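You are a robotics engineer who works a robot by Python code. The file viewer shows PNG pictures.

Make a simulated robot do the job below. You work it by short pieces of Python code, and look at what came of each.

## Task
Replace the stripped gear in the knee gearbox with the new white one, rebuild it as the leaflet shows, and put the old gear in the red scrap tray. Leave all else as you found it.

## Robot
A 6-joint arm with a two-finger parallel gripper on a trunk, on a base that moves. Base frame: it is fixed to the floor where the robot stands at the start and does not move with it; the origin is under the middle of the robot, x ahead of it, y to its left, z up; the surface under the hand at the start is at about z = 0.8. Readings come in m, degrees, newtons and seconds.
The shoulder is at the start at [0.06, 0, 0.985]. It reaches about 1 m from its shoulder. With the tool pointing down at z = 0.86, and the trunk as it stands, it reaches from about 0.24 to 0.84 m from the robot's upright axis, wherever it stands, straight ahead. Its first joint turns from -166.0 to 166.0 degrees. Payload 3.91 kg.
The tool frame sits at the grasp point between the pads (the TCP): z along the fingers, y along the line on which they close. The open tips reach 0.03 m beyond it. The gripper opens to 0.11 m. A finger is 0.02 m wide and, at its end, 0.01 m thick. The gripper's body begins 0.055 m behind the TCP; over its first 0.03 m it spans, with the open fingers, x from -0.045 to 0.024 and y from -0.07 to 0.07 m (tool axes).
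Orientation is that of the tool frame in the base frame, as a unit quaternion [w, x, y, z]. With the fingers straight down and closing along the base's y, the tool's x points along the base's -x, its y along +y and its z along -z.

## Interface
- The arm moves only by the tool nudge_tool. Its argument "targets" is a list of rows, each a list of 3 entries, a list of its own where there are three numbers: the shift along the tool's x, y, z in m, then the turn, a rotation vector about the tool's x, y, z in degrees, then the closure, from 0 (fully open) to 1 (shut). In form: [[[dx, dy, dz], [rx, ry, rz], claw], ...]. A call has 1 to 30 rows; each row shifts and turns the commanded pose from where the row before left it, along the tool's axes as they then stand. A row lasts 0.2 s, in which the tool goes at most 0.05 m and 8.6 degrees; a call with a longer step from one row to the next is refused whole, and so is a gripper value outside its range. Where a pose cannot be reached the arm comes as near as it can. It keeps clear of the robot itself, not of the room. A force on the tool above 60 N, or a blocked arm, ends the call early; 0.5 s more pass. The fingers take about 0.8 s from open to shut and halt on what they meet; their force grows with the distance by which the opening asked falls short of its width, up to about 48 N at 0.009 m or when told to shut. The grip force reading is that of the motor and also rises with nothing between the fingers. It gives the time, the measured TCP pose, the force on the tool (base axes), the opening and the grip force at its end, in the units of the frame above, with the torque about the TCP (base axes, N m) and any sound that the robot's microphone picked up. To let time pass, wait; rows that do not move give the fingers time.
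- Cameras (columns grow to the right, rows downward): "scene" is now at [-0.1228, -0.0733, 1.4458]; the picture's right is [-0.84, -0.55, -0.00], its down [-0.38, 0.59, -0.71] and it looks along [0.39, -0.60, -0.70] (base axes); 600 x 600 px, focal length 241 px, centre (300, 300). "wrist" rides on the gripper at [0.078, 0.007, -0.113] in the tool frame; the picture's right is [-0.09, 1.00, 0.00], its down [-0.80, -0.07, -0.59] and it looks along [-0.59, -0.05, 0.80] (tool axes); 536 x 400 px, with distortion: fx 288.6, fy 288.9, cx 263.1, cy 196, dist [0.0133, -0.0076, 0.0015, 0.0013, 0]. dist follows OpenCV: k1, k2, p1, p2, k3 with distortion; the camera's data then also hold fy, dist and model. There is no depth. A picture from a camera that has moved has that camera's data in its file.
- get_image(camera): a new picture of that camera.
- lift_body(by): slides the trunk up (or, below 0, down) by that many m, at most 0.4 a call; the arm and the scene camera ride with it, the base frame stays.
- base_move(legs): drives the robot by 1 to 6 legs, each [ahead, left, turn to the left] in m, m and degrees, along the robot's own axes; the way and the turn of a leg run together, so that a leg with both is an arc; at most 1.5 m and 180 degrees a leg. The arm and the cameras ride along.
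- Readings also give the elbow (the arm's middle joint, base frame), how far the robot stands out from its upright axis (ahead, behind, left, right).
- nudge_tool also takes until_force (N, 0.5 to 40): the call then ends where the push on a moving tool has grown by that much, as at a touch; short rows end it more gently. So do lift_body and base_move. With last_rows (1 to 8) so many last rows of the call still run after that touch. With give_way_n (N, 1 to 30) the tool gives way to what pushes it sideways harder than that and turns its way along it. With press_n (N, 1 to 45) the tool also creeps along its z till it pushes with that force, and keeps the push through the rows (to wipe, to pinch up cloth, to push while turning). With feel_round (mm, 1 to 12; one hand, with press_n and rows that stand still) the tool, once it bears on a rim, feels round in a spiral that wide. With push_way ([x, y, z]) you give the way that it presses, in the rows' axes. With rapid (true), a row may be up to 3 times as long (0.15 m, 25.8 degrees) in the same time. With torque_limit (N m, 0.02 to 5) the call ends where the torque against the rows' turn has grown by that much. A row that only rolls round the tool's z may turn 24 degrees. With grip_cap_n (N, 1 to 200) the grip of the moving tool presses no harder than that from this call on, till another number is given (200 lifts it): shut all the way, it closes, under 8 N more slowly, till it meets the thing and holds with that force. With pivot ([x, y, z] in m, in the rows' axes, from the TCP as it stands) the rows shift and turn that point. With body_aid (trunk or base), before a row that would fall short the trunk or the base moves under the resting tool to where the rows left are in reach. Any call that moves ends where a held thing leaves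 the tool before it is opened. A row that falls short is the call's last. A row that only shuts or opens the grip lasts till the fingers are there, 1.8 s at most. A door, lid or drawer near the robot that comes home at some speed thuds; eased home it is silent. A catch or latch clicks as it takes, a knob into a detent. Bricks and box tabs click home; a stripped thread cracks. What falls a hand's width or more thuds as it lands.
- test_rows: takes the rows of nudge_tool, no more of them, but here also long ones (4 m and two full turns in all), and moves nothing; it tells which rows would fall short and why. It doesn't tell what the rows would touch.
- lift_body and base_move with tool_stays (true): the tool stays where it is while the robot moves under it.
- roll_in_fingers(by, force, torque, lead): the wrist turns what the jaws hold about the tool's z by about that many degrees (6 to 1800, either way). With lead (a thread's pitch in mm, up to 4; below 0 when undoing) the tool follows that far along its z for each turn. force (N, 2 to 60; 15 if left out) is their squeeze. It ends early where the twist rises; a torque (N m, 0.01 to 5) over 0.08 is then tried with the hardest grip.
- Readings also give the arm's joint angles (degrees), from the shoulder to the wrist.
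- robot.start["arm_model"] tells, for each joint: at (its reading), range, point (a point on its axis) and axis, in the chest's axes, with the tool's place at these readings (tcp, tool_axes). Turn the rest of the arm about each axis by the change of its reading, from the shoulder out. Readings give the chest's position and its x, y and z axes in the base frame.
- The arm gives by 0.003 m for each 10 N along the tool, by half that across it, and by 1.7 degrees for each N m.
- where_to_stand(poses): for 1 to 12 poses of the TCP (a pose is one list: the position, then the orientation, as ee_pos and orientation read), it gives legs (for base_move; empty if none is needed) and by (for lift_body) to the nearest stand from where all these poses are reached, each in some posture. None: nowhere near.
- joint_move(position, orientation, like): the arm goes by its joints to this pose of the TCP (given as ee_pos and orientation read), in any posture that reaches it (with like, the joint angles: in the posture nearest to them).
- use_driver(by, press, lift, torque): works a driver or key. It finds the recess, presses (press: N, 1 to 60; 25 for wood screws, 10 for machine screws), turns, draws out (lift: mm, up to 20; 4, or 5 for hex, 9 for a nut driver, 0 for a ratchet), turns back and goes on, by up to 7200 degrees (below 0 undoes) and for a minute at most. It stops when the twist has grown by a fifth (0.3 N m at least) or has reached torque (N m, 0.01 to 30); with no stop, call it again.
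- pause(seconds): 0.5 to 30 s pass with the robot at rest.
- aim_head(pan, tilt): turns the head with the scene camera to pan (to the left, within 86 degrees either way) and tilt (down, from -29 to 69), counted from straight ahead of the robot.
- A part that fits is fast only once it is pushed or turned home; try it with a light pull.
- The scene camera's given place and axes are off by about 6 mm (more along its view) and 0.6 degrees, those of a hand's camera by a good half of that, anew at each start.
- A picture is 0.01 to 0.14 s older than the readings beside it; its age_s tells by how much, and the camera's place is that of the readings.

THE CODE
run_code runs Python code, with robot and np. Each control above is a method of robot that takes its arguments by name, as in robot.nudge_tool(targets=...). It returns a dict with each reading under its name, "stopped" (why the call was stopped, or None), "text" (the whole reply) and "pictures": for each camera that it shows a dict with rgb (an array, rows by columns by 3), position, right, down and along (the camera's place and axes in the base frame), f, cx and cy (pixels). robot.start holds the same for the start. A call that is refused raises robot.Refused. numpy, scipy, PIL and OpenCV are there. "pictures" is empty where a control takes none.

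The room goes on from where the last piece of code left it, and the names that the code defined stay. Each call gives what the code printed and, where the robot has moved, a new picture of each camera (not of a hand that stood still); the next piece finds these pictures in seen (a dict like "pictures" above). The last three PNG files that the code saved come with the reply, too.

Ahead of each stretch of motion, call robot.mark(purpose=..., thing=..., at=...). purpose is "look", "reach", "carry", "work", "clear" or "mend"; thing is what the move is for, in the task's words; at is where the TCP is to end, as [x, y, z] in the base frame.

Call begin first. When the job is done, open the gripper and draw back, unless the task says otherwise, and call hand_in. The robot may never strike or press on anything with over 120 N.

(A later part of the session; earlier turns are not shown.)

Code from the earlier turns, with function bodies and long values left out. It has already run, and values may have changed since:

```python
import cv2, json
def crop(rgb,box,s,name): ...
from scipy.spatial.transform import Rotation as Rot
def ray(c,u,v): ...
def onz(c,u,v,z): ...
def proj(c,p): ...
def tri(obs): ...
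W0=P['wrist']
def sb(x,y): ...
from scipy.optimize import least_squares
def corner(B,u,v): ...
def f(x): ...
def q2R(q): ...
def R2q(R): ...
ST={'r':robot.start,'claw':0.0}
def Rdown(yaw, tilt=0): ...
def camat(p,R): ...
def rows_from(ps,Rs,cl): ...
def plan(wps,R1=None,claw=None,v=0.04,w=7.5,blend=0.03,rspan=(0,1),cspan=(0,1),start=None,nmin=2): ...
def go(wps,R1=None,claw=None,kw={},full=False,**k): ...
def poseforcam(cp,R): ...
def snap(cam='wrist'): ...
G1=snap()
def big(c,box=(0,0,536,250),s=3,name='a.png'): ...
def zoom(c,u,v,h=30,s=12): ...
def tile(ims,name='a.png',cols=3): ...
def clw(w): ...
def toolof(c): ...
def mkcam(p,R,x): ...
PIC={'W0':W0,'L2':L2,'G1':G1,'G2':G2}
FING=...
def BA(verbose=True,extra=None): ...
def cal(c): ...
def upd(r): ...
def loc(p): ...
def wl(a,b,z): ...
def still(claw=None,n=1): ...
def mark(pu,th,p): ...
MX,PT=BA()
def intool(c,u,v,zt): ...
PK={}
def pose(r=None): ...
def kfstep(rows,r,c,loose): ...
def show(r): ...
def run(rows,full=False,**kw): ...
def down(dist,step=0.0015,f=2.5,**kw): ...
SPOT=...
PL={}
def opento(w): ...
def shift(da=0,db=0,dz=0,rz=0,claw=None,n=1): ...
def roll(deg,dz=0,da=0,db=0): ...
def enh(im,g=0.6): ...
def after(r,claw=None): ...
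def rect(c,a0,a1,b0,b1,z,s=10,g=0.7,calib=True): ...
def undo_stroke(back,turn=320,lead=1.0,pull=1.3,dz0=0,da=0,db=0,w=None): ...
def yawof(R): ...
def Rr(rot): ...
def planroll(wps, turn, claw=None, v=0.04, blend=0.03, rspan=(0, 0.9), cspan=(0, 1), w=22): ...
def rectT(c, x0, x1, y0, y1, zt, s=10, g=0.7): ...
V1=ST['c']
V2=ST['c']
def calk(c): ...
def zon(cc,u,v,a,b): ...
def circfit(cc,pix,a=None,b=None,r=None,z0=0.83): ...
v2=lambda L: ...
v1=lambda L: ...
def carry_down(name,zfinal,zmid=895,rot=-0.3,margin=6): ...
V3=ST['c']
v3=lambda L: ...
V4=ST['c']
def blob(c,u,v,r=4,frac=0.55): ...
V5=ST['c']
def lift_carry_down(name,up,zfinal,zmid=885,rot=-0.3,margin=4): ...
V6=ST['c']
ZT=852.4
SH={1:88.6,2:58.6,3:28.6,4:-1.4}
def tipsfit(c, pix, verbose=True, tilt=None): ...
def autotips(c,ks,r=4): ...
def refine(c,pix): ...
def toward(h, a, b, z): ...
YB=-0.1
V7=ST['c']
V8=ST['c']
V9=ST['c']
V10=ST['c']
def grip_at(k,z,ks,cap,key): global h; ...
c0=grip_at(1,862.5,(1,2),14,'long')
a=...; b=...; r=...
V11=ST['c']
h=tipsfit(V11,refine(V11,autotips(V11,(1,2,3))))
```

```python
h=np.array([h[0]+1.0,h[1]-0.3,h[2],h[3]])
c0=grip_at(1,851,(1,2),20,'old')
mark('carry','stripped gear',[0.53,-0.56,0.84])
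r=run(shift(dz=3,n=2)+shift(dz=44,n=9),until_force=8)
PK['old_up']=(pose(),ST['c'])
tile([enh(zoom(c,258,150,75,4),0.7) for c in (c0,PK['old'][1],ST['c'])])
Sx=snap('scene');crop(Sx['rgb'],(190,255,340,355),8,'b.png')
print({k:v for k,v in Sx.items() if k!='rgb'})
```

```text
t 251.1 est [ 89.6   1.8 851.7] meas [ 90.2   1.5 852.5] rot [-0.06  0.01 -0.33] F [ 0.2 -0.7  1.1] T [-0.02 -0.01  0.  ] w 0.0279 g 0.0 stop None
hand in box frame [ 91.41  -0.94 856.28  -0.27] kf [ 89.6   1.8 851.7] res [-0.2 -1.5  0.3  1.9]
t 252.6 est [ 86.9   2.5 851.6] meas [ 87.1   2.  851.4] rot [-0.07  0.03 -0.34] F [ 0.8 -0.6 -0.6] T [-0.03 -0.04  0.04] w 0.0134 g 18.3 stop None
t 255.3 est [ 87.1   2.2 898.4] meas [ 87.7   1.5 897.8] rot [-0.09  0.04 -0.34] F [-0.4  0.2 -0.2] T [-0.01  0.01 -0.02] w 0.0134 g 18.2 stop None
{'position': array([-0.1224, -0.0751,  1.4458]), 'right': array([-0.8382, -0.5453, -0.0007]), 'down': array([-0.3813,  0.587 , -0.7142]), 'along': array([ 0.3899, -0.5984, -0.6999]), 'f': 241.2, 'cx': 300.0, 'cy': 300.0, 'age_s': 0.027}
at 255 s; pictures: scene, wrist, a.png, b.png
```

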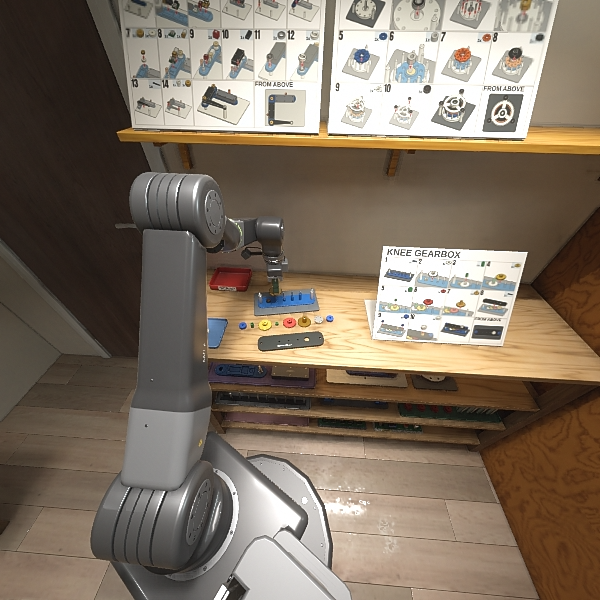

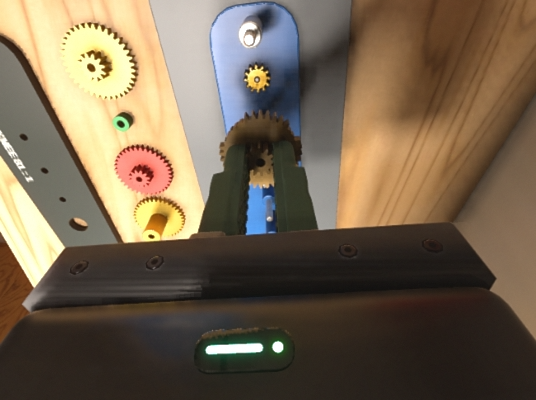

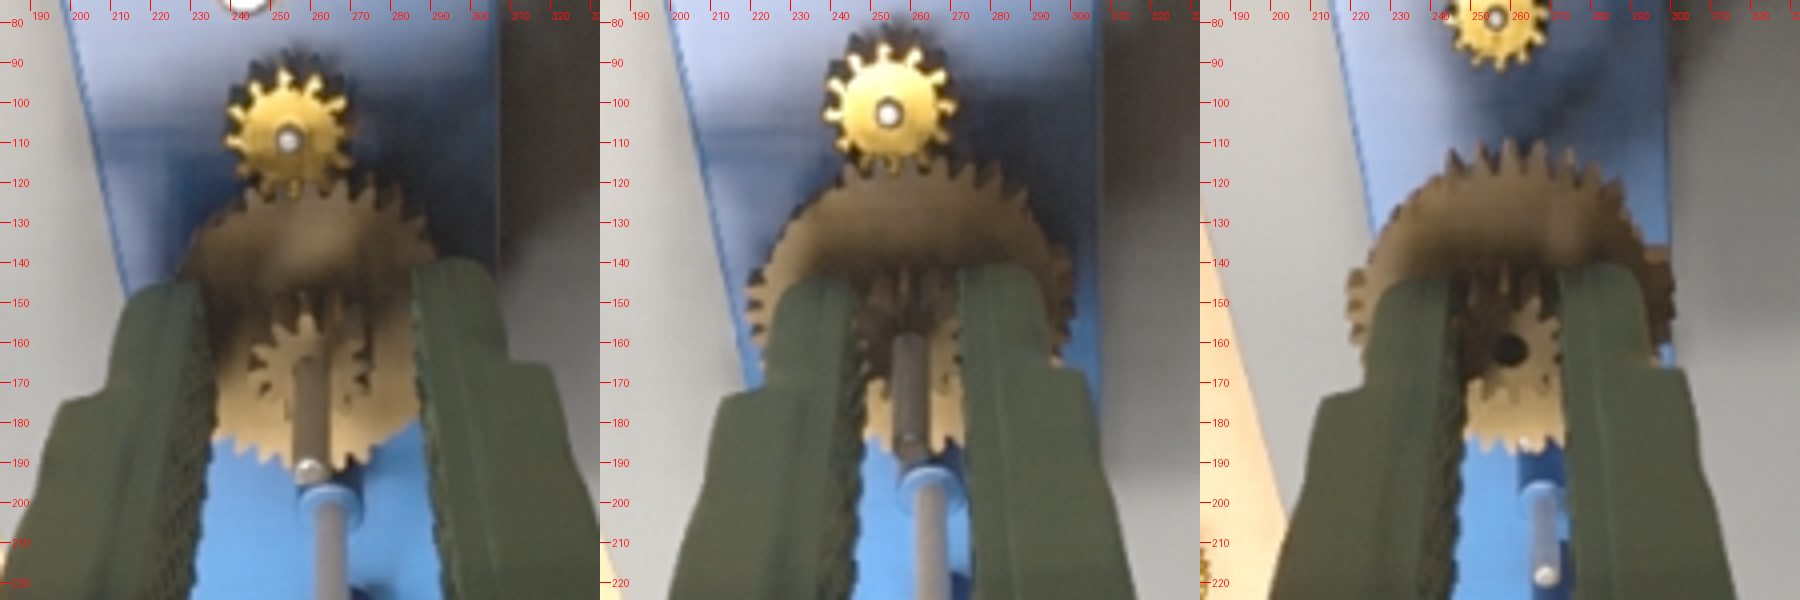

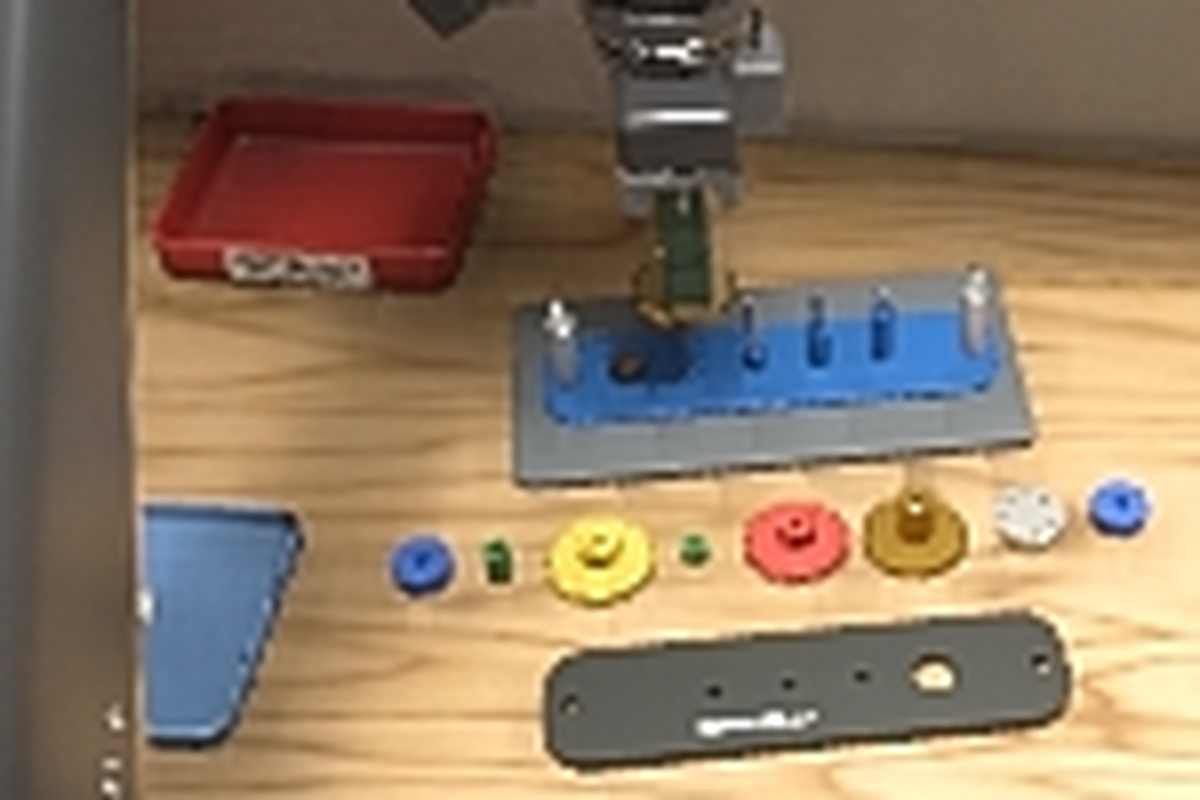

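```python
sc=lambda x,y:(190+x/8-.5,255+y/8-.5)
b0=np.array([209.6,107.8,812.5])-loc(onz(Sx,*sc(422,556),0.8125));b1=np.array([146.8,2,863])-loc(onz(Sx,*sc(557,304),0.863));print(b0,b1)
rim=[loc(onz(Sx,*sc(x,y),0.824))+(b0+b1)/2 for x,y in ((150,242),(457,260),(500,113),(218,97))];print(np.round(rim));TC=np.mean(rim,0);print(TC,wl(*TC))
print('tray foot',[np.round(loc(onz(Sx,*sc(x,y),0.799))+(b0+b1)/2) for x,y in ((165,280),(445,295))])
print('wall',[np.round(loc(onz(Sx,*sc(x,y),0.799))+(b0+b1)/2) for x,y in ((150,120),(560,135),(1100,165))])
cc=cal(G1);print([np.round(loc(onz(cc,u,v,0.824))) for u,v in ((490,117),(477,207))])
print('white',tri([(cal(W0),268.7,167),(cal(PIC['N5']),24,225)]))
tile([zoom(W0,269,164,25,12),zoom(PIC['N5'],32,223,32,10)])
```

```text
[-8.0181  4.9533  0.    ] [-7.1361 -4.6887  0.    ]
[[ 349. -107.  824.]
 [ 199.  -75.  824.]
 [ 180. -191.  824.]
 [ 330. -225.  824.]]
[ 264.4305 -149.394   824.    ] [ 0.5306 -0.5735  0.824 ]
tray foot [array([ 348., -107.,  799.]), array([209., -78., 799.])]
wall [array([ 375., -243.,  799.]), array([ 151., -201.,  799.]), array([-136., -138.,  799.])]
[array([207., -75., 824.]), array([ 187., -191.,  824.])]
white (array([ 0.421 , -0.318 ,  0.8105]), [array([-0.2, -0.5]), array([-1.1,  0. ])])
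at 255 s; pictures: a.png
```

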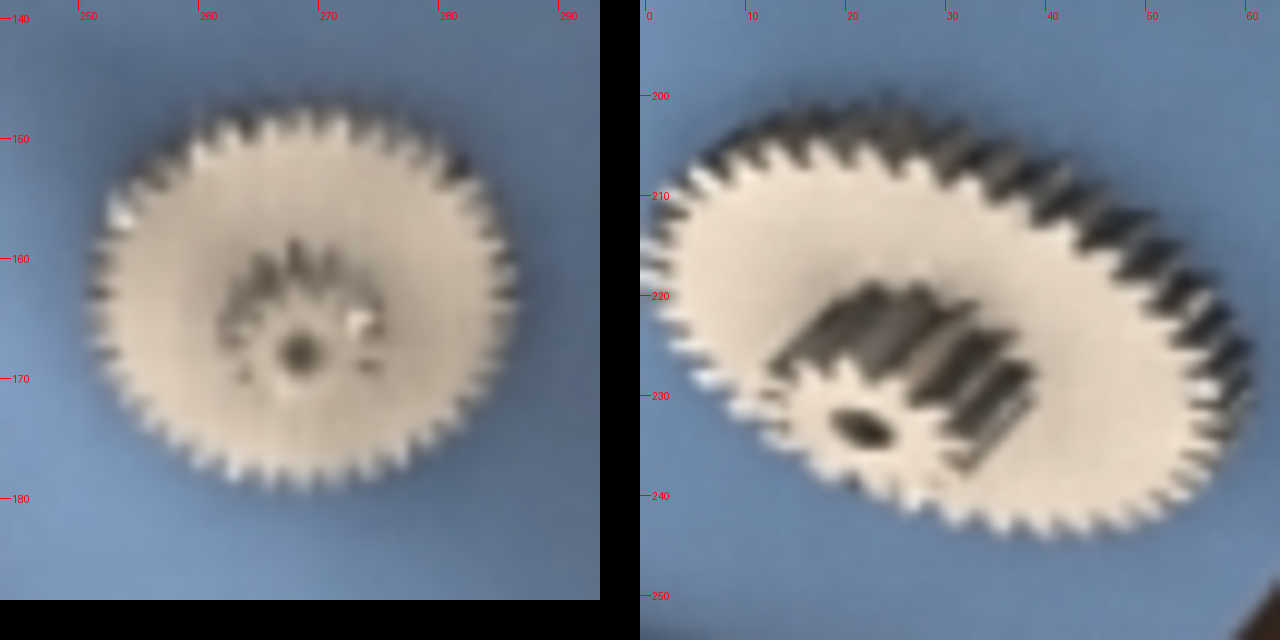

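```python
rows=plan([wl(110,-15,915),wl(266,-132,905),wl(266,-132,878)],Rr(-79),rspan=(0,0.8),w=8.4,blend=0.035)
print(robot.test_rows(targets=rows)['text'])
mark('carry','stripped gear',wl(266,-134,840))
r=run(rows,full=True)
rect(ST['c'],170,370,-240,-60,802,s=5).save('a.png')
```

```text
every row is in reach
t 258.7 est [ 265.7 -131.6  878. ] meas [ 265.4 -131.1  877.9] rot [ -0.02  -0.01 -78.95] F [ 0.3  0.  -0.9] T [0.03 0.03 0.01] w 0.0134 g 18.6 stop None
t: 258.7
ee_pos: [0.5204, -0.5593, 0.8781]
orientation: [0.001, 0.507, 0.862, 0.0]
ft_force: [0.2, 0.2, -0.9]
wrist_torque: [0.0, 0.04, 0.01]
width: 0.0134
grip_force: 18.6
joint angles: [45.3, 66.4, 0.0, 34.5, 0.0, 78.8, 15.5]
elbow: [0.3232, -0.2664, 1.2036]
joints allow a turn about the tool's z of: [150.0, -180.0]
trunk travel left (down, up): [-0.4, 0.14]
robot x, y, heading: [-0.0014, -0.0027, 0.1]
stands out: [0.618, 0.28, 0.28, 0.609]
chest position: [0.0016, -0.0008, 0.9841]
chest axes: [[1.0, 0.0, -0.0013], [0.0, 1.0, 0.002], [0.0013, -0.002, 1.0]]
head pan, tilt: [-56.9, 44.3]
at 259 s; pictures: scene, wrist, a.png
```

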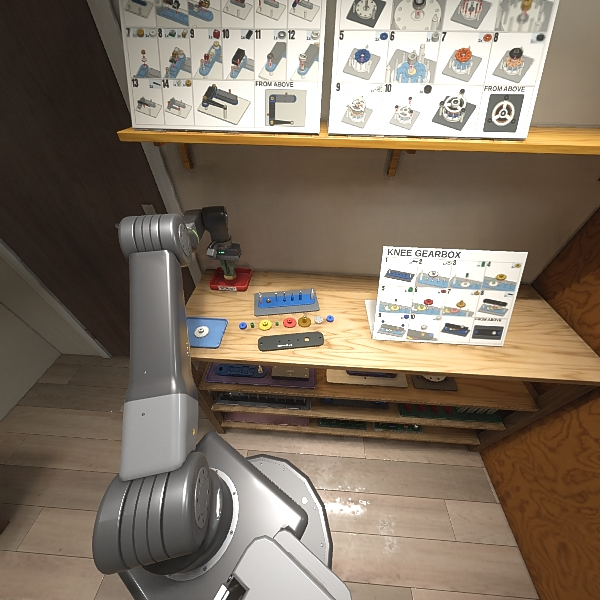

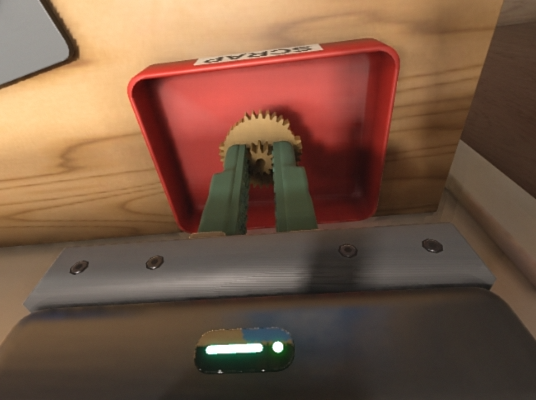

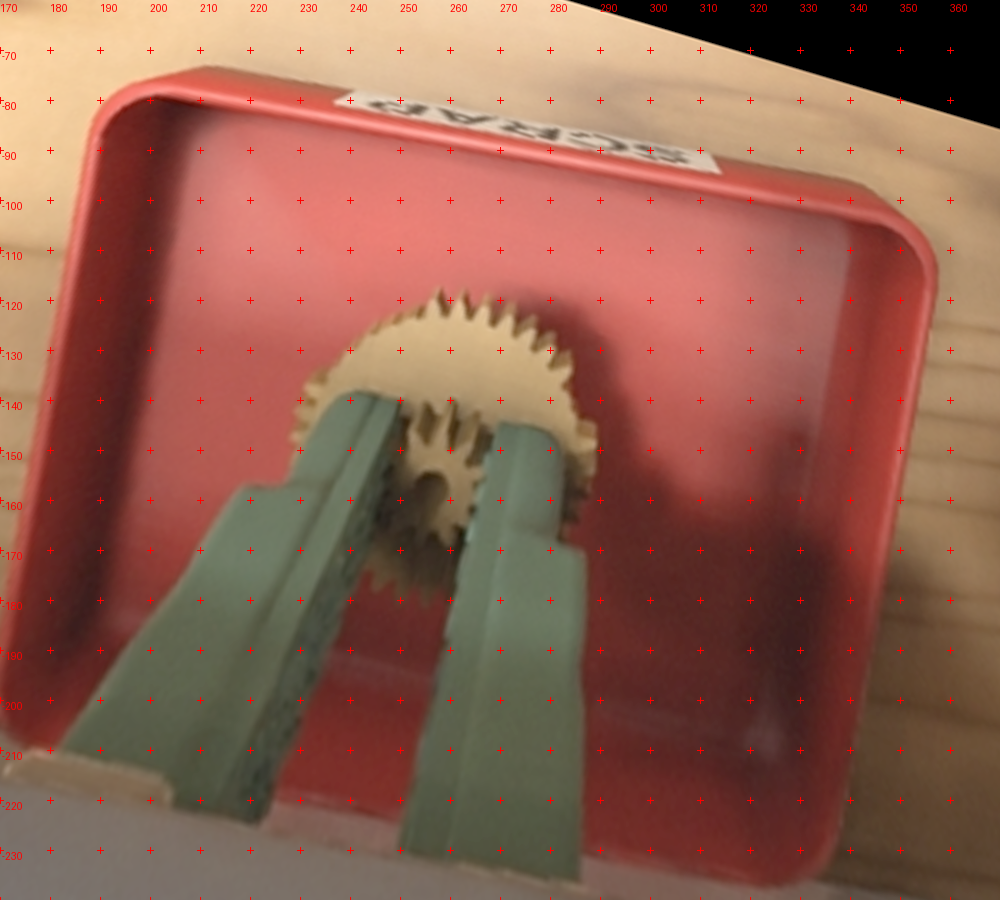

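```python
r=go([wl(266,-135,846)],Rr(-79),v=0.015)
r=down(0.013)
if r['stopped']:
    mark('clear','stripped gear',wl(266,-135,885))
    r=run(opento(0.028));PL['old_open']=(pose(),ST['c'])
    pw,e_=tri([(cal(W0),268.5,168),(cal(PIC['N5']),21.8,233.3)]);lw=loc(pw);print(lw,e_)
    mark('reach','new white gear',wl(lw[0],lw[1],839))
    r=go([wl(266,-135,900),wl(lw[0],lw[1],905),wl(lw[0],lw[1],868)],Rr(-0.3),claw=clw(0.030),rspan=(0.15,0.9),w=8.4,blend=0.04)
WG1=ST['c']
tile([enh(zoom(c,258,150,60,6),0.9) for c in (PL['old_open'][1],WG1)])
```

```text
t 259.8 est [ 266.1 -134.5  846.2] meas [ 266.2 -133.4  846.5] rot [ -0.02  -0.   -78.95] F [ 0.1  0.1 -0.9] T [ 0.02 -0.03  0.01] w 0.0134 g 18.3 stop None
t 261.6 est [ 266.1 -134.6  841.1] meas [ 266.1 -134.9  841.1] rot [ -0.04  -0.   -78.9 ] F [-0.3 -0.8  0.9] T [ 0.04  0.   -0.01] w 0.0134 g 18.5 stop stopped in row 7: the force on the tool changed by as much as was asked; the commanded pose now lies on the row's line, as far along as the tool got
  >> stopped in row 7: the force on the tool changed by as much as was asked; the commanded pose now lies on the row's line, as far along as the tool got
t 262.2 est [ 266.  -134.9  841.2] meas [ 265.9 -135.5  841.2] rot [ -0.02  -0.02 -78.86] F [-0.  -0.6  0.2] T [-0.02  0.01 -0.03] w 0.0287 g 0.1 stop None
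  >> mean force: [0.27, -0.01, 0.41]
[343.6495 118.3848 818.6588] [array([-0.2, -0.5]), array([-1.1,  0. ])]
t 265.5 est [343.1 117.9 867.9] meas [342.5 117.5 867.8] rot [ 0.05 -0.02 -0.34] F [0.1 0.3 0.3] T [-0.01 -0.01 -0.01] w 0.0295 g 0.1 stop None
at 266 s; pictures: scene, wrist, a.png
```

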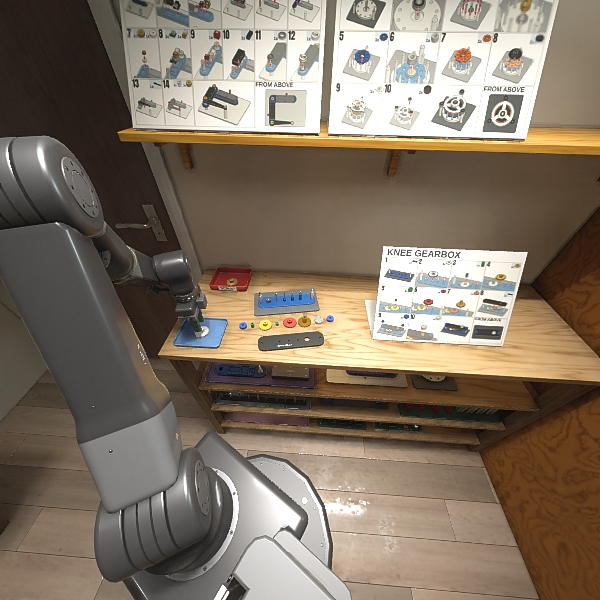

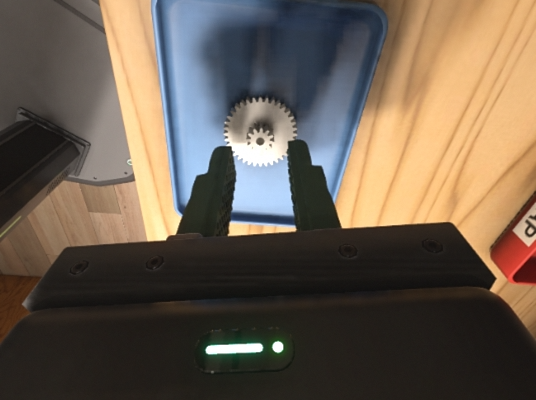

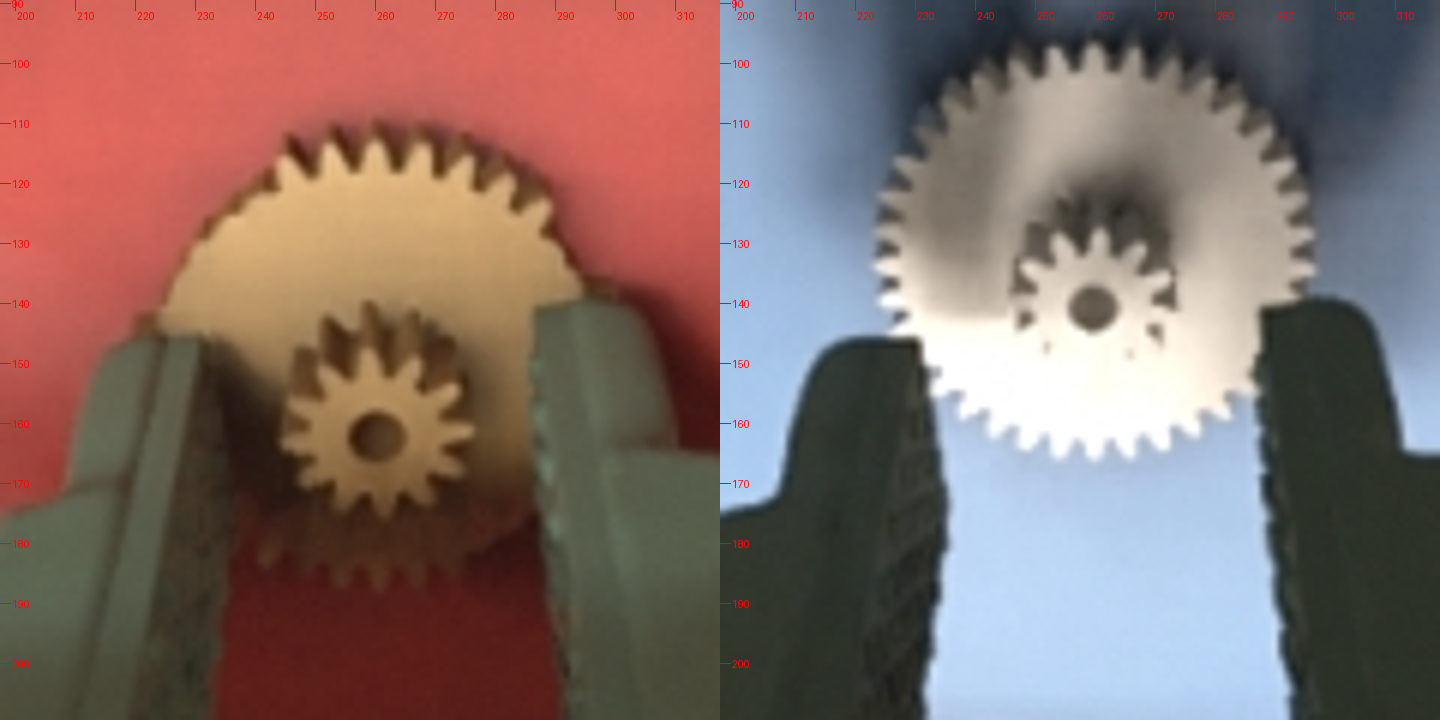

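```python
def sampleT(c,pts):
    cc=mkcam(np.zeros(3),np.eye(3),MX);uv=proj(cc,np.array(pts)/1000)
    im=np.ascontiguousarray(c['rgb']).astype(np.float32)
    return cv2.remap(im,uv[:,0].astype(np.float32)[None],uv[:,1].astype(np.float32)[None],cv2.INTER_CUBIC)[0]
def phase(c,x,y,z,r,N,a0=-180,a1=180,ch=None):
    th=np.radians(np.arange(a0,a1,0.5));v=sampleT(c,np.stack([x+r*np.cos(th),y+r*np.sin(th),np.full(th.size,z)],1))
    v=v.mean(1) if ch is None else v@np.array(ch)
    w=np.hanning(th.size) if a1-a0<360 else np.ones(th.size)
    v=v-(v*w).sum()/w.sum();s=(v*w*np.exp(1j*N*th)).sum()/w.sum()
    return round(np.degrees(np.angle(s))/N,2),round(abs(s),1)
d=intool(WG1,259.5,140.7,50);print(d)
print('white pinion',phase(WG1,d[0],d[1],50,7.6,12,-75,75),'wheel',phase(WG1,d[0],d[1],60,22.5,36,-40,40),phase(WG1,d[0],d[1],60,22.5,36,140,220))
co=PL['old_open'][1];do=intool(co,260.2,162.3,22.7);print(do,phase(co,do[0],do[1],22.7,7.6,12,-75,75),phase(co,do[0],do[1],32.7,22.5,36,-25,25))
tile([rectT(WG1,-30,30,-30,30,50,s=10,g=1.3),rectT(WG1,-30,30,-30,30,60,s=10,g=1.3),rectT(co,-30,30,-30,30,32.7,s=10)])
```

```text
[ 1.4731 -0.5486 50.    ]
white pinion (np.float64(11.32), np.float64(34.0)) wheel (np.float64(-3.94), np.float64(25.3)) (np.float64(-4.68), np.float64(20.1))
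[ 1.6674  0.1078 22.7   ] (np.float64(0.12), np.float64(22.5)) (np.float64(-4.85), np.float64(37.9))
at 266 s; pictures: a.png
```

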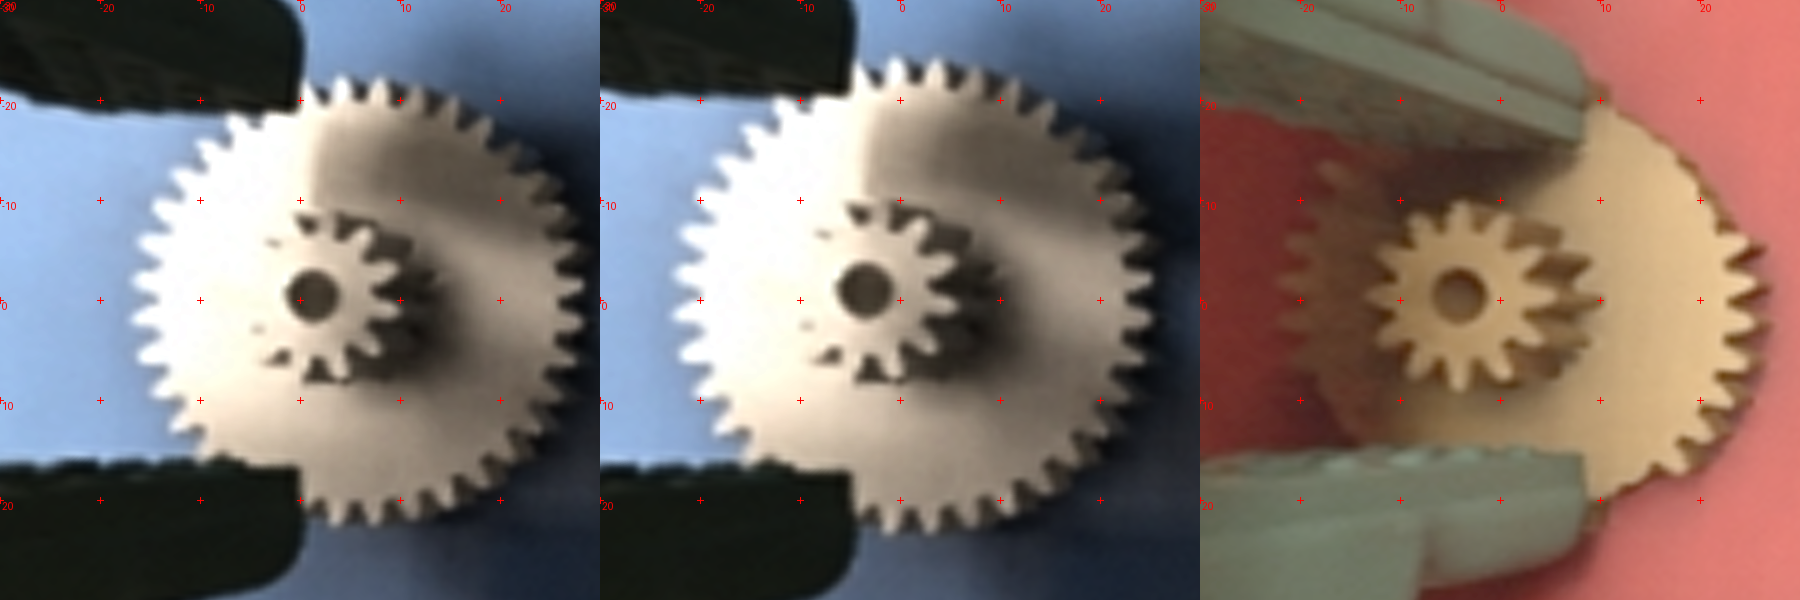

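```python
l=loc(pose()[0])
r=go([wl(l[0]+1.1,l[1]+0.3,840)],Rr(yawof(pose()[1])+11.0),v=0.011)
WG2=ST['c']
tile([rectT(WG2,-30,30,-30,30,22,s=12,g=1.0),rectT(WG2,-30,30,-30,30,32,s=12,g=1.0)])
```

```text
t 266.8 est [344.2 118.3 840. ] meas [344.2 118.5 839.9] rot [ 0.01 -0.03 10.63] F [ 0.4 -0.1  1.6] T [-0.01 -0.02  0.01] w 0.0295 g 0.1 stop None
at 267 s; pictures: scene, wrist, a.png
```

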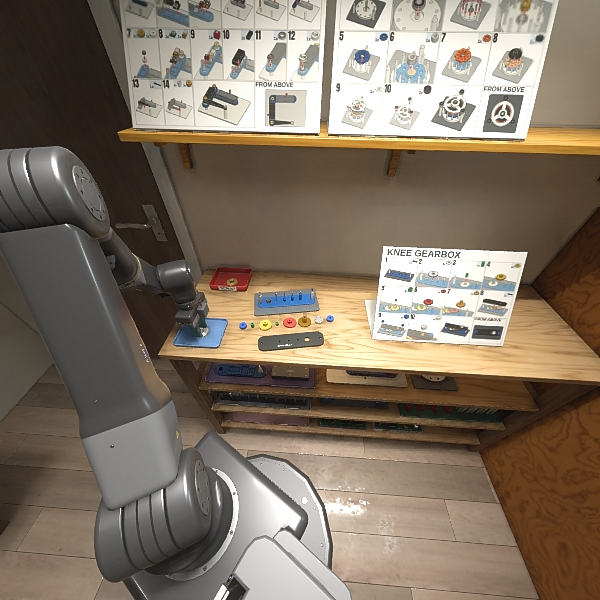

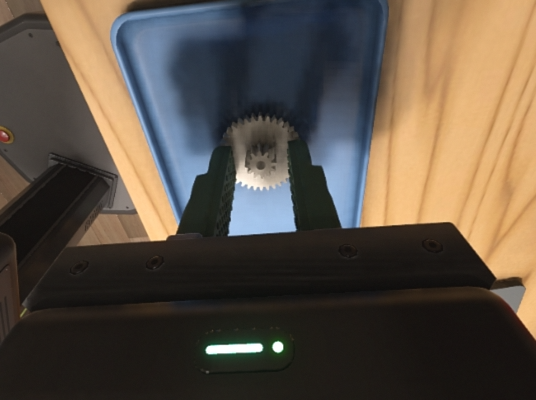

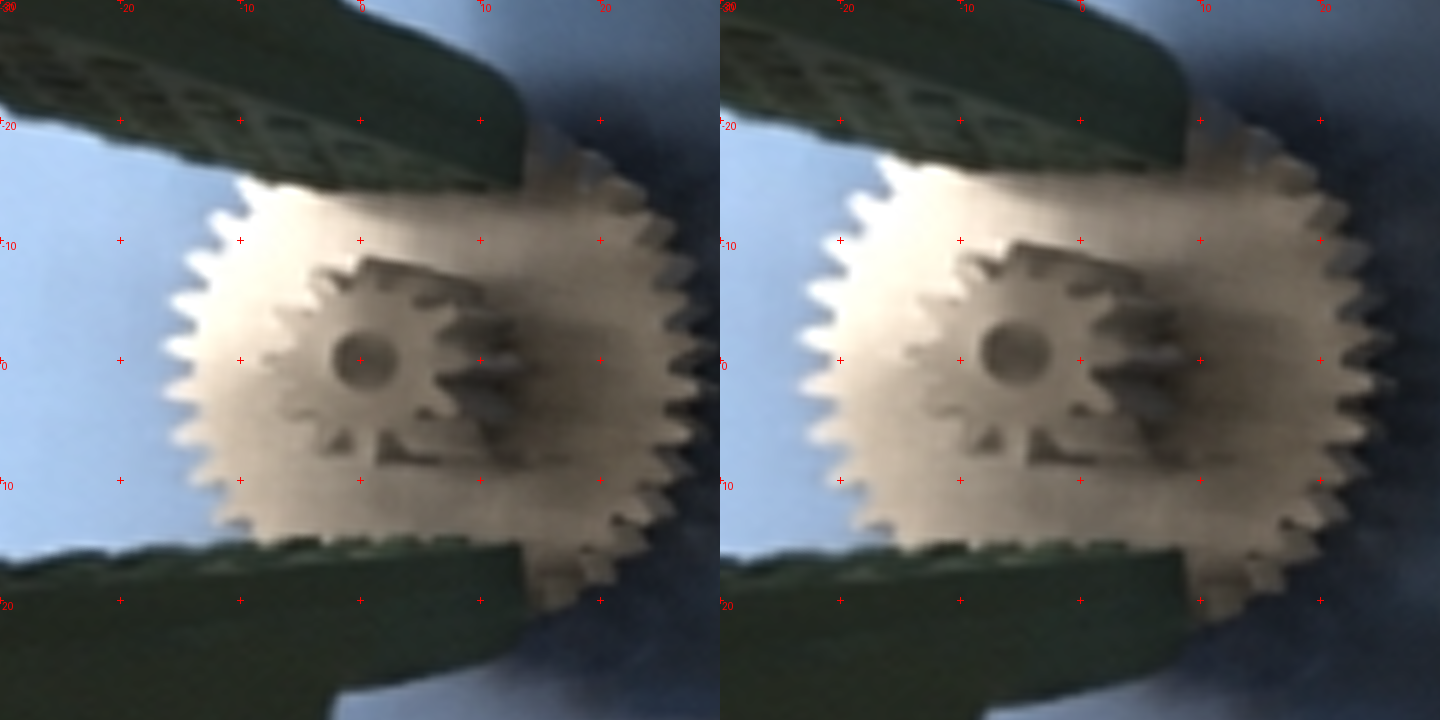

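```python
r=run(still(1.0),grip_cap_n=22)
PK['white']=(pose(),ST['c'])
ims=[]
for c in (V6,V7,V8,V10,V11,PK['long_up'][1],PK['old_up'][1]):
    cc=calk(c)
    for P_ in (wl(119,2,822),wl(147,2,863)):
        u,v=proj(cc,P_)
        if v>5: ims.append(zoom(c,u,v,14,10))
tile(ims,cols=6)
```

```text
t 268.2 est [344.1 118.5 839.9] meas [343.9 119.  839.8] rot [ 0.01 -0.05 10.59] F [0.5 0.1 3.5] T [-0.01 -0.02  0.01] w 0.0135 g 18.9 stop None
  >> mean force: [-0.04, 0.0, 1.0]
at 268 s; pictures: scene, wrist, a.png
```

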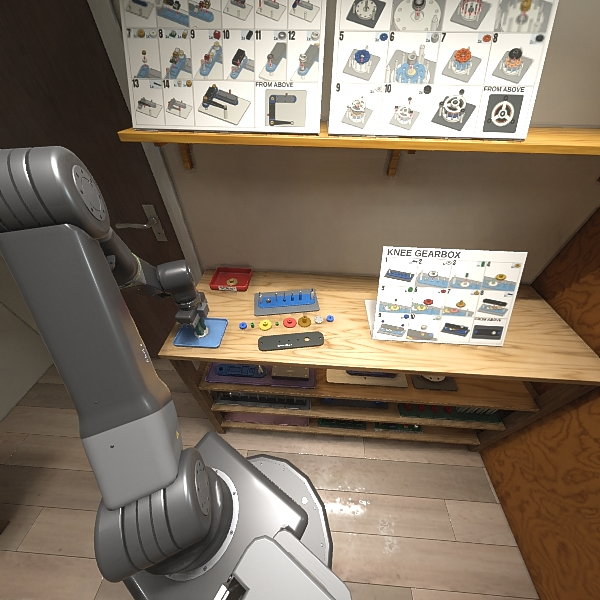

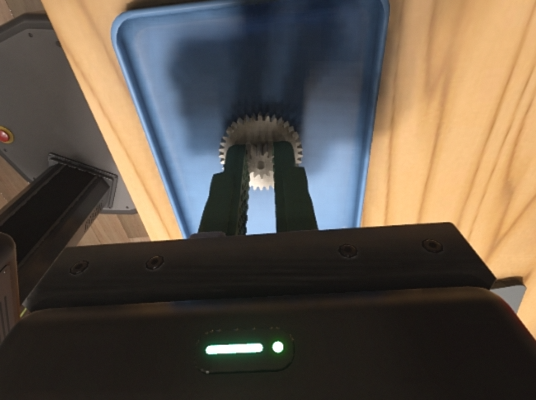

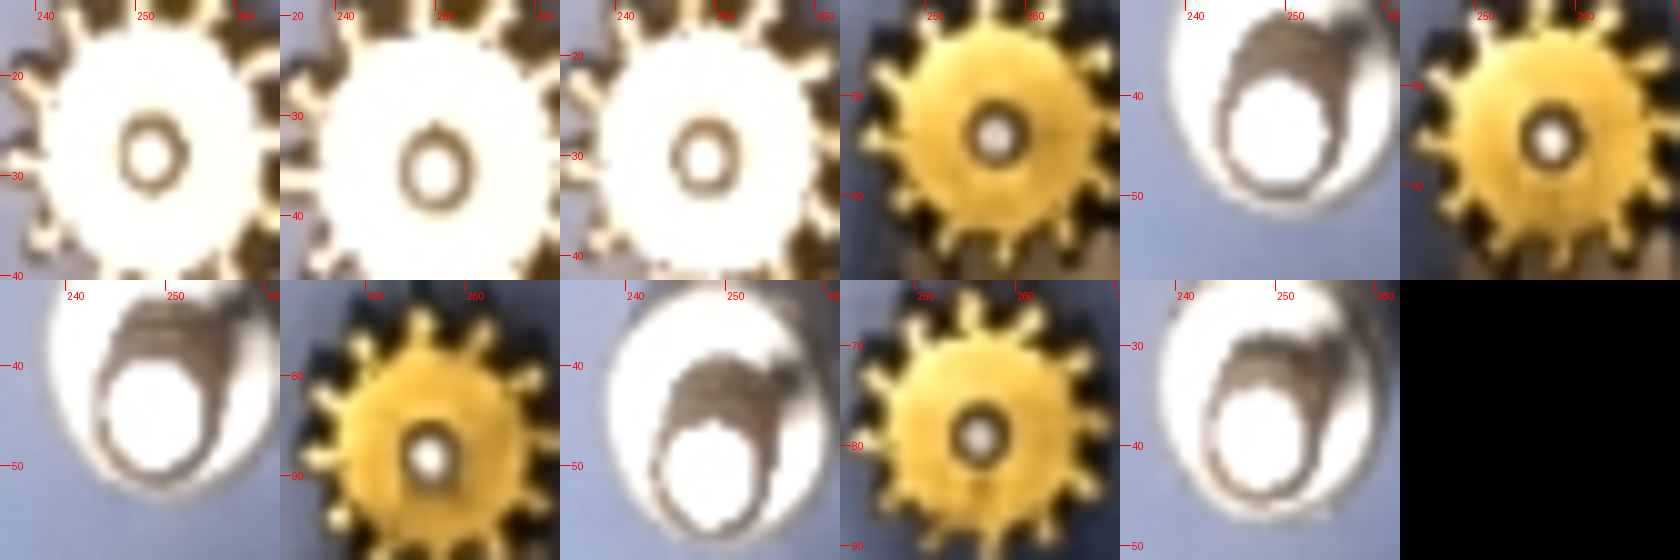

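```python
LM={1:[88.6,0,ZT,1.7],2:[58.6,0,ZT,1.7],3:[28.6,0,ZT,1.7],4:[-1.4,0,ZT,1.7],'M':[118.6,0,822,1.05],'L':[146.6,0,863,2.35],'R':[-46,0,863,2.35]}
CT=mkcam(np.zeros(3),np.eye(3),MX)
def finddisc(c,x,y,z,r0,search=2.5,sign=1,ring=0.6,chan='min'):
    # disc of radius r0 on the tool plane z: best centre near (x,y); returns x,y,score
    s=10;hw=search+r0+ring+0.3;n=int(hw*s);g=np.arange(-n,n+1)/s
    A,B=np.meshgrid(x+g,y+g);uv=proj(CT,np.stack([A.ravel(),B.ravel(),np.full(A.size,z)],1)/1000)
    im=c['rgb'].astype(np.float32);im=im.min(2) if chan=='min' else im.max(2) if chan=='max' else im.mean(2)
    im=cv2.remap(np.ascontiguousarray(im),uv[:,0].reshape(A.shape).astype(np.float32),uv[:,1].reshape(A.shape).astype(np.float32),cv2.INTER_CUBIC)
    m=int((r0+ring+0.2)*s);yy,xx=np.mgrid[-m:m+1,-m:m+1]/s;rr=np.hypot(xx,yy)
    t=np.where(rr<r0,1.,-1.).astype(np.float32)*sign;mask=((rr<r0+ring)&(rr>r0-1.0)).astype(np.float32)
    sc_=np.nan_to_num(cv2.matchTemplate(im,t,cv2.TM_CCOEFF_NORMED,mask=mask),nan=-1,posinf=-1,neginf=-1)
    sc_=cv2.GaussianBlur(sc_,(0,0),1.0);i,j=np.unravel_index(sc_.argmax(),sc_.shape)
    return x+g[j+m],y+g[i+m],float(sc_[i,j])
def boxtool(h,P_):
    R=Rot.from_euler('z',h[3],degrees=True).as_matrix()
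    if len(h)>4: R=R@Rot.from_rotvec([h[4],h[5],0],degrees=True).as_matrix()
    return R.T@np.array([P_[0]-h[0],h[1]-P_[1],h[2]-P_[2]])
def h0(c):
    l=loc(c['kf'][0]);return np.array([l[0]-BOX[0],l[1]-BOX[1],l[2],yawof(c['kf'][1])+BOX[2]])
BOX=[0.6,1.8,0.15]
def detect(c,ks,h=None,search=2.6,thr=0.5):
    h=h0(c) if h is None else h;out={}
    for k in ks:
        t=boxtool(h,LM[k]);x,y,s=finddisc(c,t[0],t[1],t[2],LM[k][3],search)
        if s>thr: out[k]=(*proj(CT,np.array([x,y,t[2]])/1000),s)
    return out
SETS=[(V4,(1,2,3,4)),(V5,(1,2,3,4)),(V6,(1,2,3,4,'M')),(V7,(1,2,3,'M')),(V8,(1,2,3,4,'M')),(V9,(1,2,3,'M')),(V10,(1,2,3,'M','L')),(V11,(1,2,3,'M','L')),(PK['long_up'][1],(2,3,'M','L')),(PK['old_up'][1],(3,'M','L')),(PK['yellow_up'][1],(1,4,'M')),(PK['short_up'][1],(1,3,4,'M')),(V2,(2,3,'R')),(PK['gold_up'][1],(2,3,'R')),(PK['long'][1],(2,'M','L')),(PK['old'][1],('M','L'))]
DET=[detect(c,ks,search=3.2) for c,ks in SETS]
for d_ in DET: print({k:np.round(v,2).tolist() for k,v in d_.items()})
```

```text
{1: [248.33, 35.33, 0.88], 2: [255.09, 98.45, 0.84], 3: [260.33, 148.72, 0.8], 4: [264.61, 189.61, 0.82]}
{1: [247.43, 48.71, 0.89], 2: [255.27, 119.05, 0.84], 3: [261.12, 172.94, 0.71], 4: [265.85, 216.39, 0.76]}
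{1: [256.37, 101.96, 0.85], 2: [261.25, 153.03, 0.77], 3: [265.9, 194.84, 0.81], 4: [269.53, 228.63, 0.74], 'M': [251.4, 28.14, 0.85]}
{1: [254.98, 116.11, 0.8], 2: [260.91, 170.64, 0.76], 3: [265.73, 213.24, 0.79], 'M': [249.92, 35.8, 0.85]}
{1: [253.32, 103.12, 0.82], 2: [259.19, 153.91, 0.81], 3: [263.53, 195.35, 0.79], 4: [267.33, 228.96, 0.74], 'M': [248.97, 30.47, 0.85]}
{1: [254.51, 126.85, 0.82], 2: [261.13, 182.38, 0.68], 3: [266.11, 227.1, 0.75], 'M': [249.56, 40.73, 0.85]}
{1: [261.34, 151.96, 0.83], 2: [265.8, 193.62, 0.79], 3: [269.32, 227.75, 0.72], 'M': [257.04, 84.3, 0.86], 'L': [249.38, 43.5, 0.59]}
{1: [261.49, 153.57, 0.77], 2: [265.85, 195.84, 0.81], 3: [269.38, 230.02, 0.72], 'M': [257.7, 85.66, 0.85], 'L': [249.05, 44.77, 0.59]}
{2: [264.67, 193.95, 0.79], 3: [268.13, 226.79, 0.69], 'M': [256.5, 88.29, 0.85], 'L': [248.56, 50.89, 0.6]}
{3: [268.62, 218.13, 0.73], 'M': [256.39, 79.38, 0.85], 'L': [248.55, 38.93, 0.6]}
{1: [256.86, 97.45, 0.84], 4: [269.55, 220.94, 0.78], 'M': [252.42, 27.97, 0.84]}
{1: [254.05, 102.86, 0.85], 3: [263.75, 193.12, 0.78], 4: [267.65, 226.64, 0.78], 'M': [249.72, 31.44, 0.83]}
{2: [250.02, 32.05, 0.86], 3: [256.47, 90.4, 0.85]}
{2: [247.38, 32.25, 0.87], 3: [254.26, 91.26, 0.85]}
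{2: [264.97, 221.24, 0.76], 'M': [255.24, 99.9, 0.85], 'L': [244.98, 58.53, 0.64]}
{'M': [254.46, 103.13, 0.86], 'L': [242.83, 59.61, 0.63]}
at 268 s; pictures: none, as the robot has not moved
```

```python
LM['L'][3]=2.0;LM['R'][3]=2.0
DET=[detect(c,ks,search=3.2,thr=0.55) for c,ks in SETS]
print([{k:round(v[2],2) for k,v in d_.items() if k in('L','R')} for d_ in DET])
side=[(PL['yellow'][1],{'M':(335.5+624/5,912/5-.5)}),(PL['red'][1],{2:(335.5+938/5,872/5-.5),3:(335.5+795/5,1148/5-.5)}),(V3,{4:(415.5+577/6,1090/6-.5)}),(V1,{1:(350.2,56.4),2:(345.6,104.5),3:(342.5,144.2)})]
ALL=[(c,d_) for (c,_),d_ in zip(SETS,DET)]+side
def jres(x):
    cc=mkcam(np.zeros(3),np.eye(3),x[:6]);L=dict(LM)
    L['M']=[118.6,0,x[6]];L['L']=[x[7],0,x[8]];off=x[9:13];out=[]
    for i,(c,d_) in enumerate(ALL):
        h=x[13+6*i:19+6*i];l=loc(c['kf'][0])
        for k,v in d_.items():
            if k!='R': out+=list((proj(cc,boxtool(h,L[k])/1000)-v[:2])/(0.15 if i<len(SETS) else 0.5))
        out+=[(l[0]-h[0]-off[0])/0.8,(l[1]-h[1]-off[1])/0.7,(l[2]-h[2]-off[2])/0.6,(yawof(c['kf'][1])-h[3]+off[3])/0.1,h[4]/0.07,h[5]/0.07]
    out+=list((x[:3]-MX[:3])/[0.0008,0.0004,0.0009])+list((x[3:6]-MX[3:6])/0.002)
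    for w,sy,sx,u,v in FING: out+=list((proj(cc,[sx*0.0097,sy*(w/2+0.0006),0.0301])-[u,v])/(0.6 if sx>0 else 1.4))
    return np.array(out)
x0=np.r_[MX,822,146.6,863,0.6,1.8,0,0.15,np.ravel([np.r_[h0(c),0,0] for c,_ in ALL])]
s=least_squares(jres,x0,x_scale=np.r_[np.ones(6)*1e-3,np.ones(len(x0)-6)])
sd=np.sqrt(np.diag(np.linalg.inv(s.jac.T@s.jac)))
print('cost',s.cost,len(s.fun)-len(x0));print(MX[:3]*1e3,np.degrees(MX[3:]));print(s.x[:3]*1e3,np.degrees(s.x[3:6]),sd[:3]*1e3,np.degrees(sd[3:6]));print(s.x[6:13],sd[6:13])
for i,(c,d_) in enumerate(ALL): print(np.round(s.x[13+6*i:19+6*i],2),np.round(loc(c['kf'][0]),1))
```

```text
[{}, {}, {}, {}, {}, {}, {'L': 0.87}, {'L': 0.86}, {'L': 0.84}, {'L': 0.85}, {}, {}, {}, {}, {'L': 0.88}, {'L': 0.86}]
cost 68.09218767748092 141
[ 0.9706  2.4015 -1.8371] [ 0.163  -0.0781  0.2156]
[ 0.8572  2.5983 -1.9022] [ 0.2086 -0.1518  0.1636] [0.2875 0.2298 0.4449] [0.062  0.0733 0.088 ]
[822.2768 146.6025 861.9554  -0.3492   1.6898  -0.9766   0.249 ] [0.3723 0.1735 0.9717 0.3152 0.2191 0.4735 0.1042]
[ 28.34  -0.14 893.98  -0.08   0.     0.01] [ 28.2   1.3 893.2]
[ 30.01   0.35 868.85  -0.09   0.     0.03] [ 29.5   1.7 868.5]
[ 58.2    0.63 887.93  -0.05  -0.02  -0.08] [ 58.    2.5 886.8]
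[ 59.4    0.29 870.73  -0.03  -0.01   0.03] [ 58.7   1.9 869.4]
[ 59.12  -0.93 888.95  -0.06  -0.    -0.  ] [ 59.    1.3 887.7]
[ 60.02   0.36 859.65  -0.05   0.02   0.08] [ 59.2   2.2 859.2]
[ 87.81   0.62 888.69  -0.11  -0.02  -0.02] [ 88.5   1.9 887.7]
[ 87.97   0.6  886.68  -0.11   0.1    0.02] [ 88.4   2.2 885.6]
[ 91.39  -0.33 893.53  -0.18   0.01  -0.01] [ 89.4   1.7 892.2]
[ 87.46   0.07 898.89   0.03  -0.     0.01] [ 87.1   2.2 898.4]
[ 58.97   0.74 897.43  -0.06  -0.01   0.01] [ 59.1   2.2 896.1]
[ 60.07  -0.81 892.42  -0.08   0.    -0.03] [ 58.9   1.6 890.9]
[ -1.13   0.24 910.06   0.08   0.01  -0.  ] [ -1.1   1.2 908.4]
[ -1.22  -0.97 908.92   0.18   0.    -0.  ] [ -1.6   0.3 908.4]
[ 88.84  -0.05 863.01  -0.15  -0.02   0.  ] [ 89.    1.7 862.2]
[ 87.2    0.   852.89  -0.11  -0.02  -0.02] [ 86.9   2.5 851.6]
[134.67 106.12 837.58   0.11  -0.01  -0.  ] [134.1 108.6 836.3]
[ 49.88 106.5  836.86  -0.09   0.01  -0.  ] [ 49.7 107.6 836.3]
[ -4.16 107.01 840.7   -0.12   0.02  -0.  ] [ -4.7 107.8 840.4]
[ 49.91  58.47 932.12  -0.1   -0.01  -0.01] [ 49.8  60.3 930.8]
at 268 s; pictures: none, as the robot has not moved
```

```python
MX=s.x[:6].copy();CT=mkcam(np.zeros(3),np.eye(3),MX)
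LM['M'][2]=822.3;LM['L'][0]=146.6;LM['L'][2]=862.0;LM['R'][2]=862.0;BOX=[-0.35,1.69,0.25];DZ=0.98
def h0(c):
    l=loc(c['kf'][0]);return np.array([l[0]-BOX[0],l[1]-BOX[1],l[2]+DZ,yawof(c['kf'][1])+BOX[2]])
def locate(c,ks,search=3.0,thr=0.6,verbose=True,extra=None):
    d_=detect(c,ks,search=search,thr=thr);hp=h0(c)
    if extra: d_.update(extra)
    def f(x):
        out=[]
        for k,v in d_.items(): out+=list((proj(CT,boxtool(x,LM[k])/1000)-v[:2])/0.2)
        return out+[(x[0]-hp[0])/1.5,(x[1]-hp[1])/1.5,(x[2]-hp[2])/0.6,(x[3]-hp[3])/0.12,x[4]/0.05,x[5]/0.05]
    s=least_squares(f,np.r_[hp,0,0]);sd=np.sqrt(np.diag(np.linalg.inv(s.jac.T@s.jac)))
    if verbose: print('box',np.round(s.x[:4],2),'+-',np.round(sd[:3],2),'prior',np.round(hp[:3],1),{k:round(v[2],2) for k,v in d_.items()},'res',np.round(np.abs(s.fun[:-6]).max()*0.2,2) if d_ else None)
    return s.x
def bore(c,z,r0=2.7,x=0,y=0,search=3,chan='mean'): return finddisc(c,x,y,z,r0,search,sign=-1,ring=1.0,chan=chan)
for n,k,ks,top,cu in (('red',3,(1,2,4),846.5,PL['red'][1]),('yellow',2,(1,3,'M'),837.5,PK['yellow_up'][1]),('old',1,('M','L'),828.5,PK['old_up'][1])):
    hh=locate(PK[n][1],ks);t=boxtool(hh,[LM[k][0],0,top]);print(n,'shaft in tool',np.round(t,2),'bore',np.round(bore(cu,t[2]),2))
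print('white',[np.round(bore(PK['white'][1],z),2) for z in (21,22,23)])
tile([rectT(c,-30,30,-30,30,32,s=10,g=0.8) for c in (PK['white'][1],PK['yellow_up'][1],PK['old_up'][1])])
```

```text
box [ 29.6    0.   868.7   -0.04] +- [0.09 0.07 0.23] prior [ 29.9   0.  869.4] {1: 0.87, 2: 0.84, 4: 0.75} res 0.24
red shaft in tool [-1.   0.  22.2] bore [-1.7   0.5   0.51]
box [ 59.44   0.02 859.88  -0.12] +- [0.09 0.07 0.21] prior [ 59.5   0.5 860.2] {1: 0.79, 3: 0.72, 'M': 0.85} res 0.41
yellow shaft in tool [-0.85  0.02 22.38] bore [-1.4  -0.2   0.65]
box [ 87.1   -0.   852.61  -0.09] +- [0.12 0.12 0.49] prior [ 87.2   0.8 852.6] {'M': 0.87, 'L': 0.84} res 0.0
old shaft in tool [ 1.5   0.   24.11] bore [ 1.1  -0.3   0.59]
white [array([1.3, 0.1, 0.6]), array([0.7 , 0.1 , 0.61]), array([0.1 , 0.  , 0.61])]
at 268 s; pictures: a.png
```

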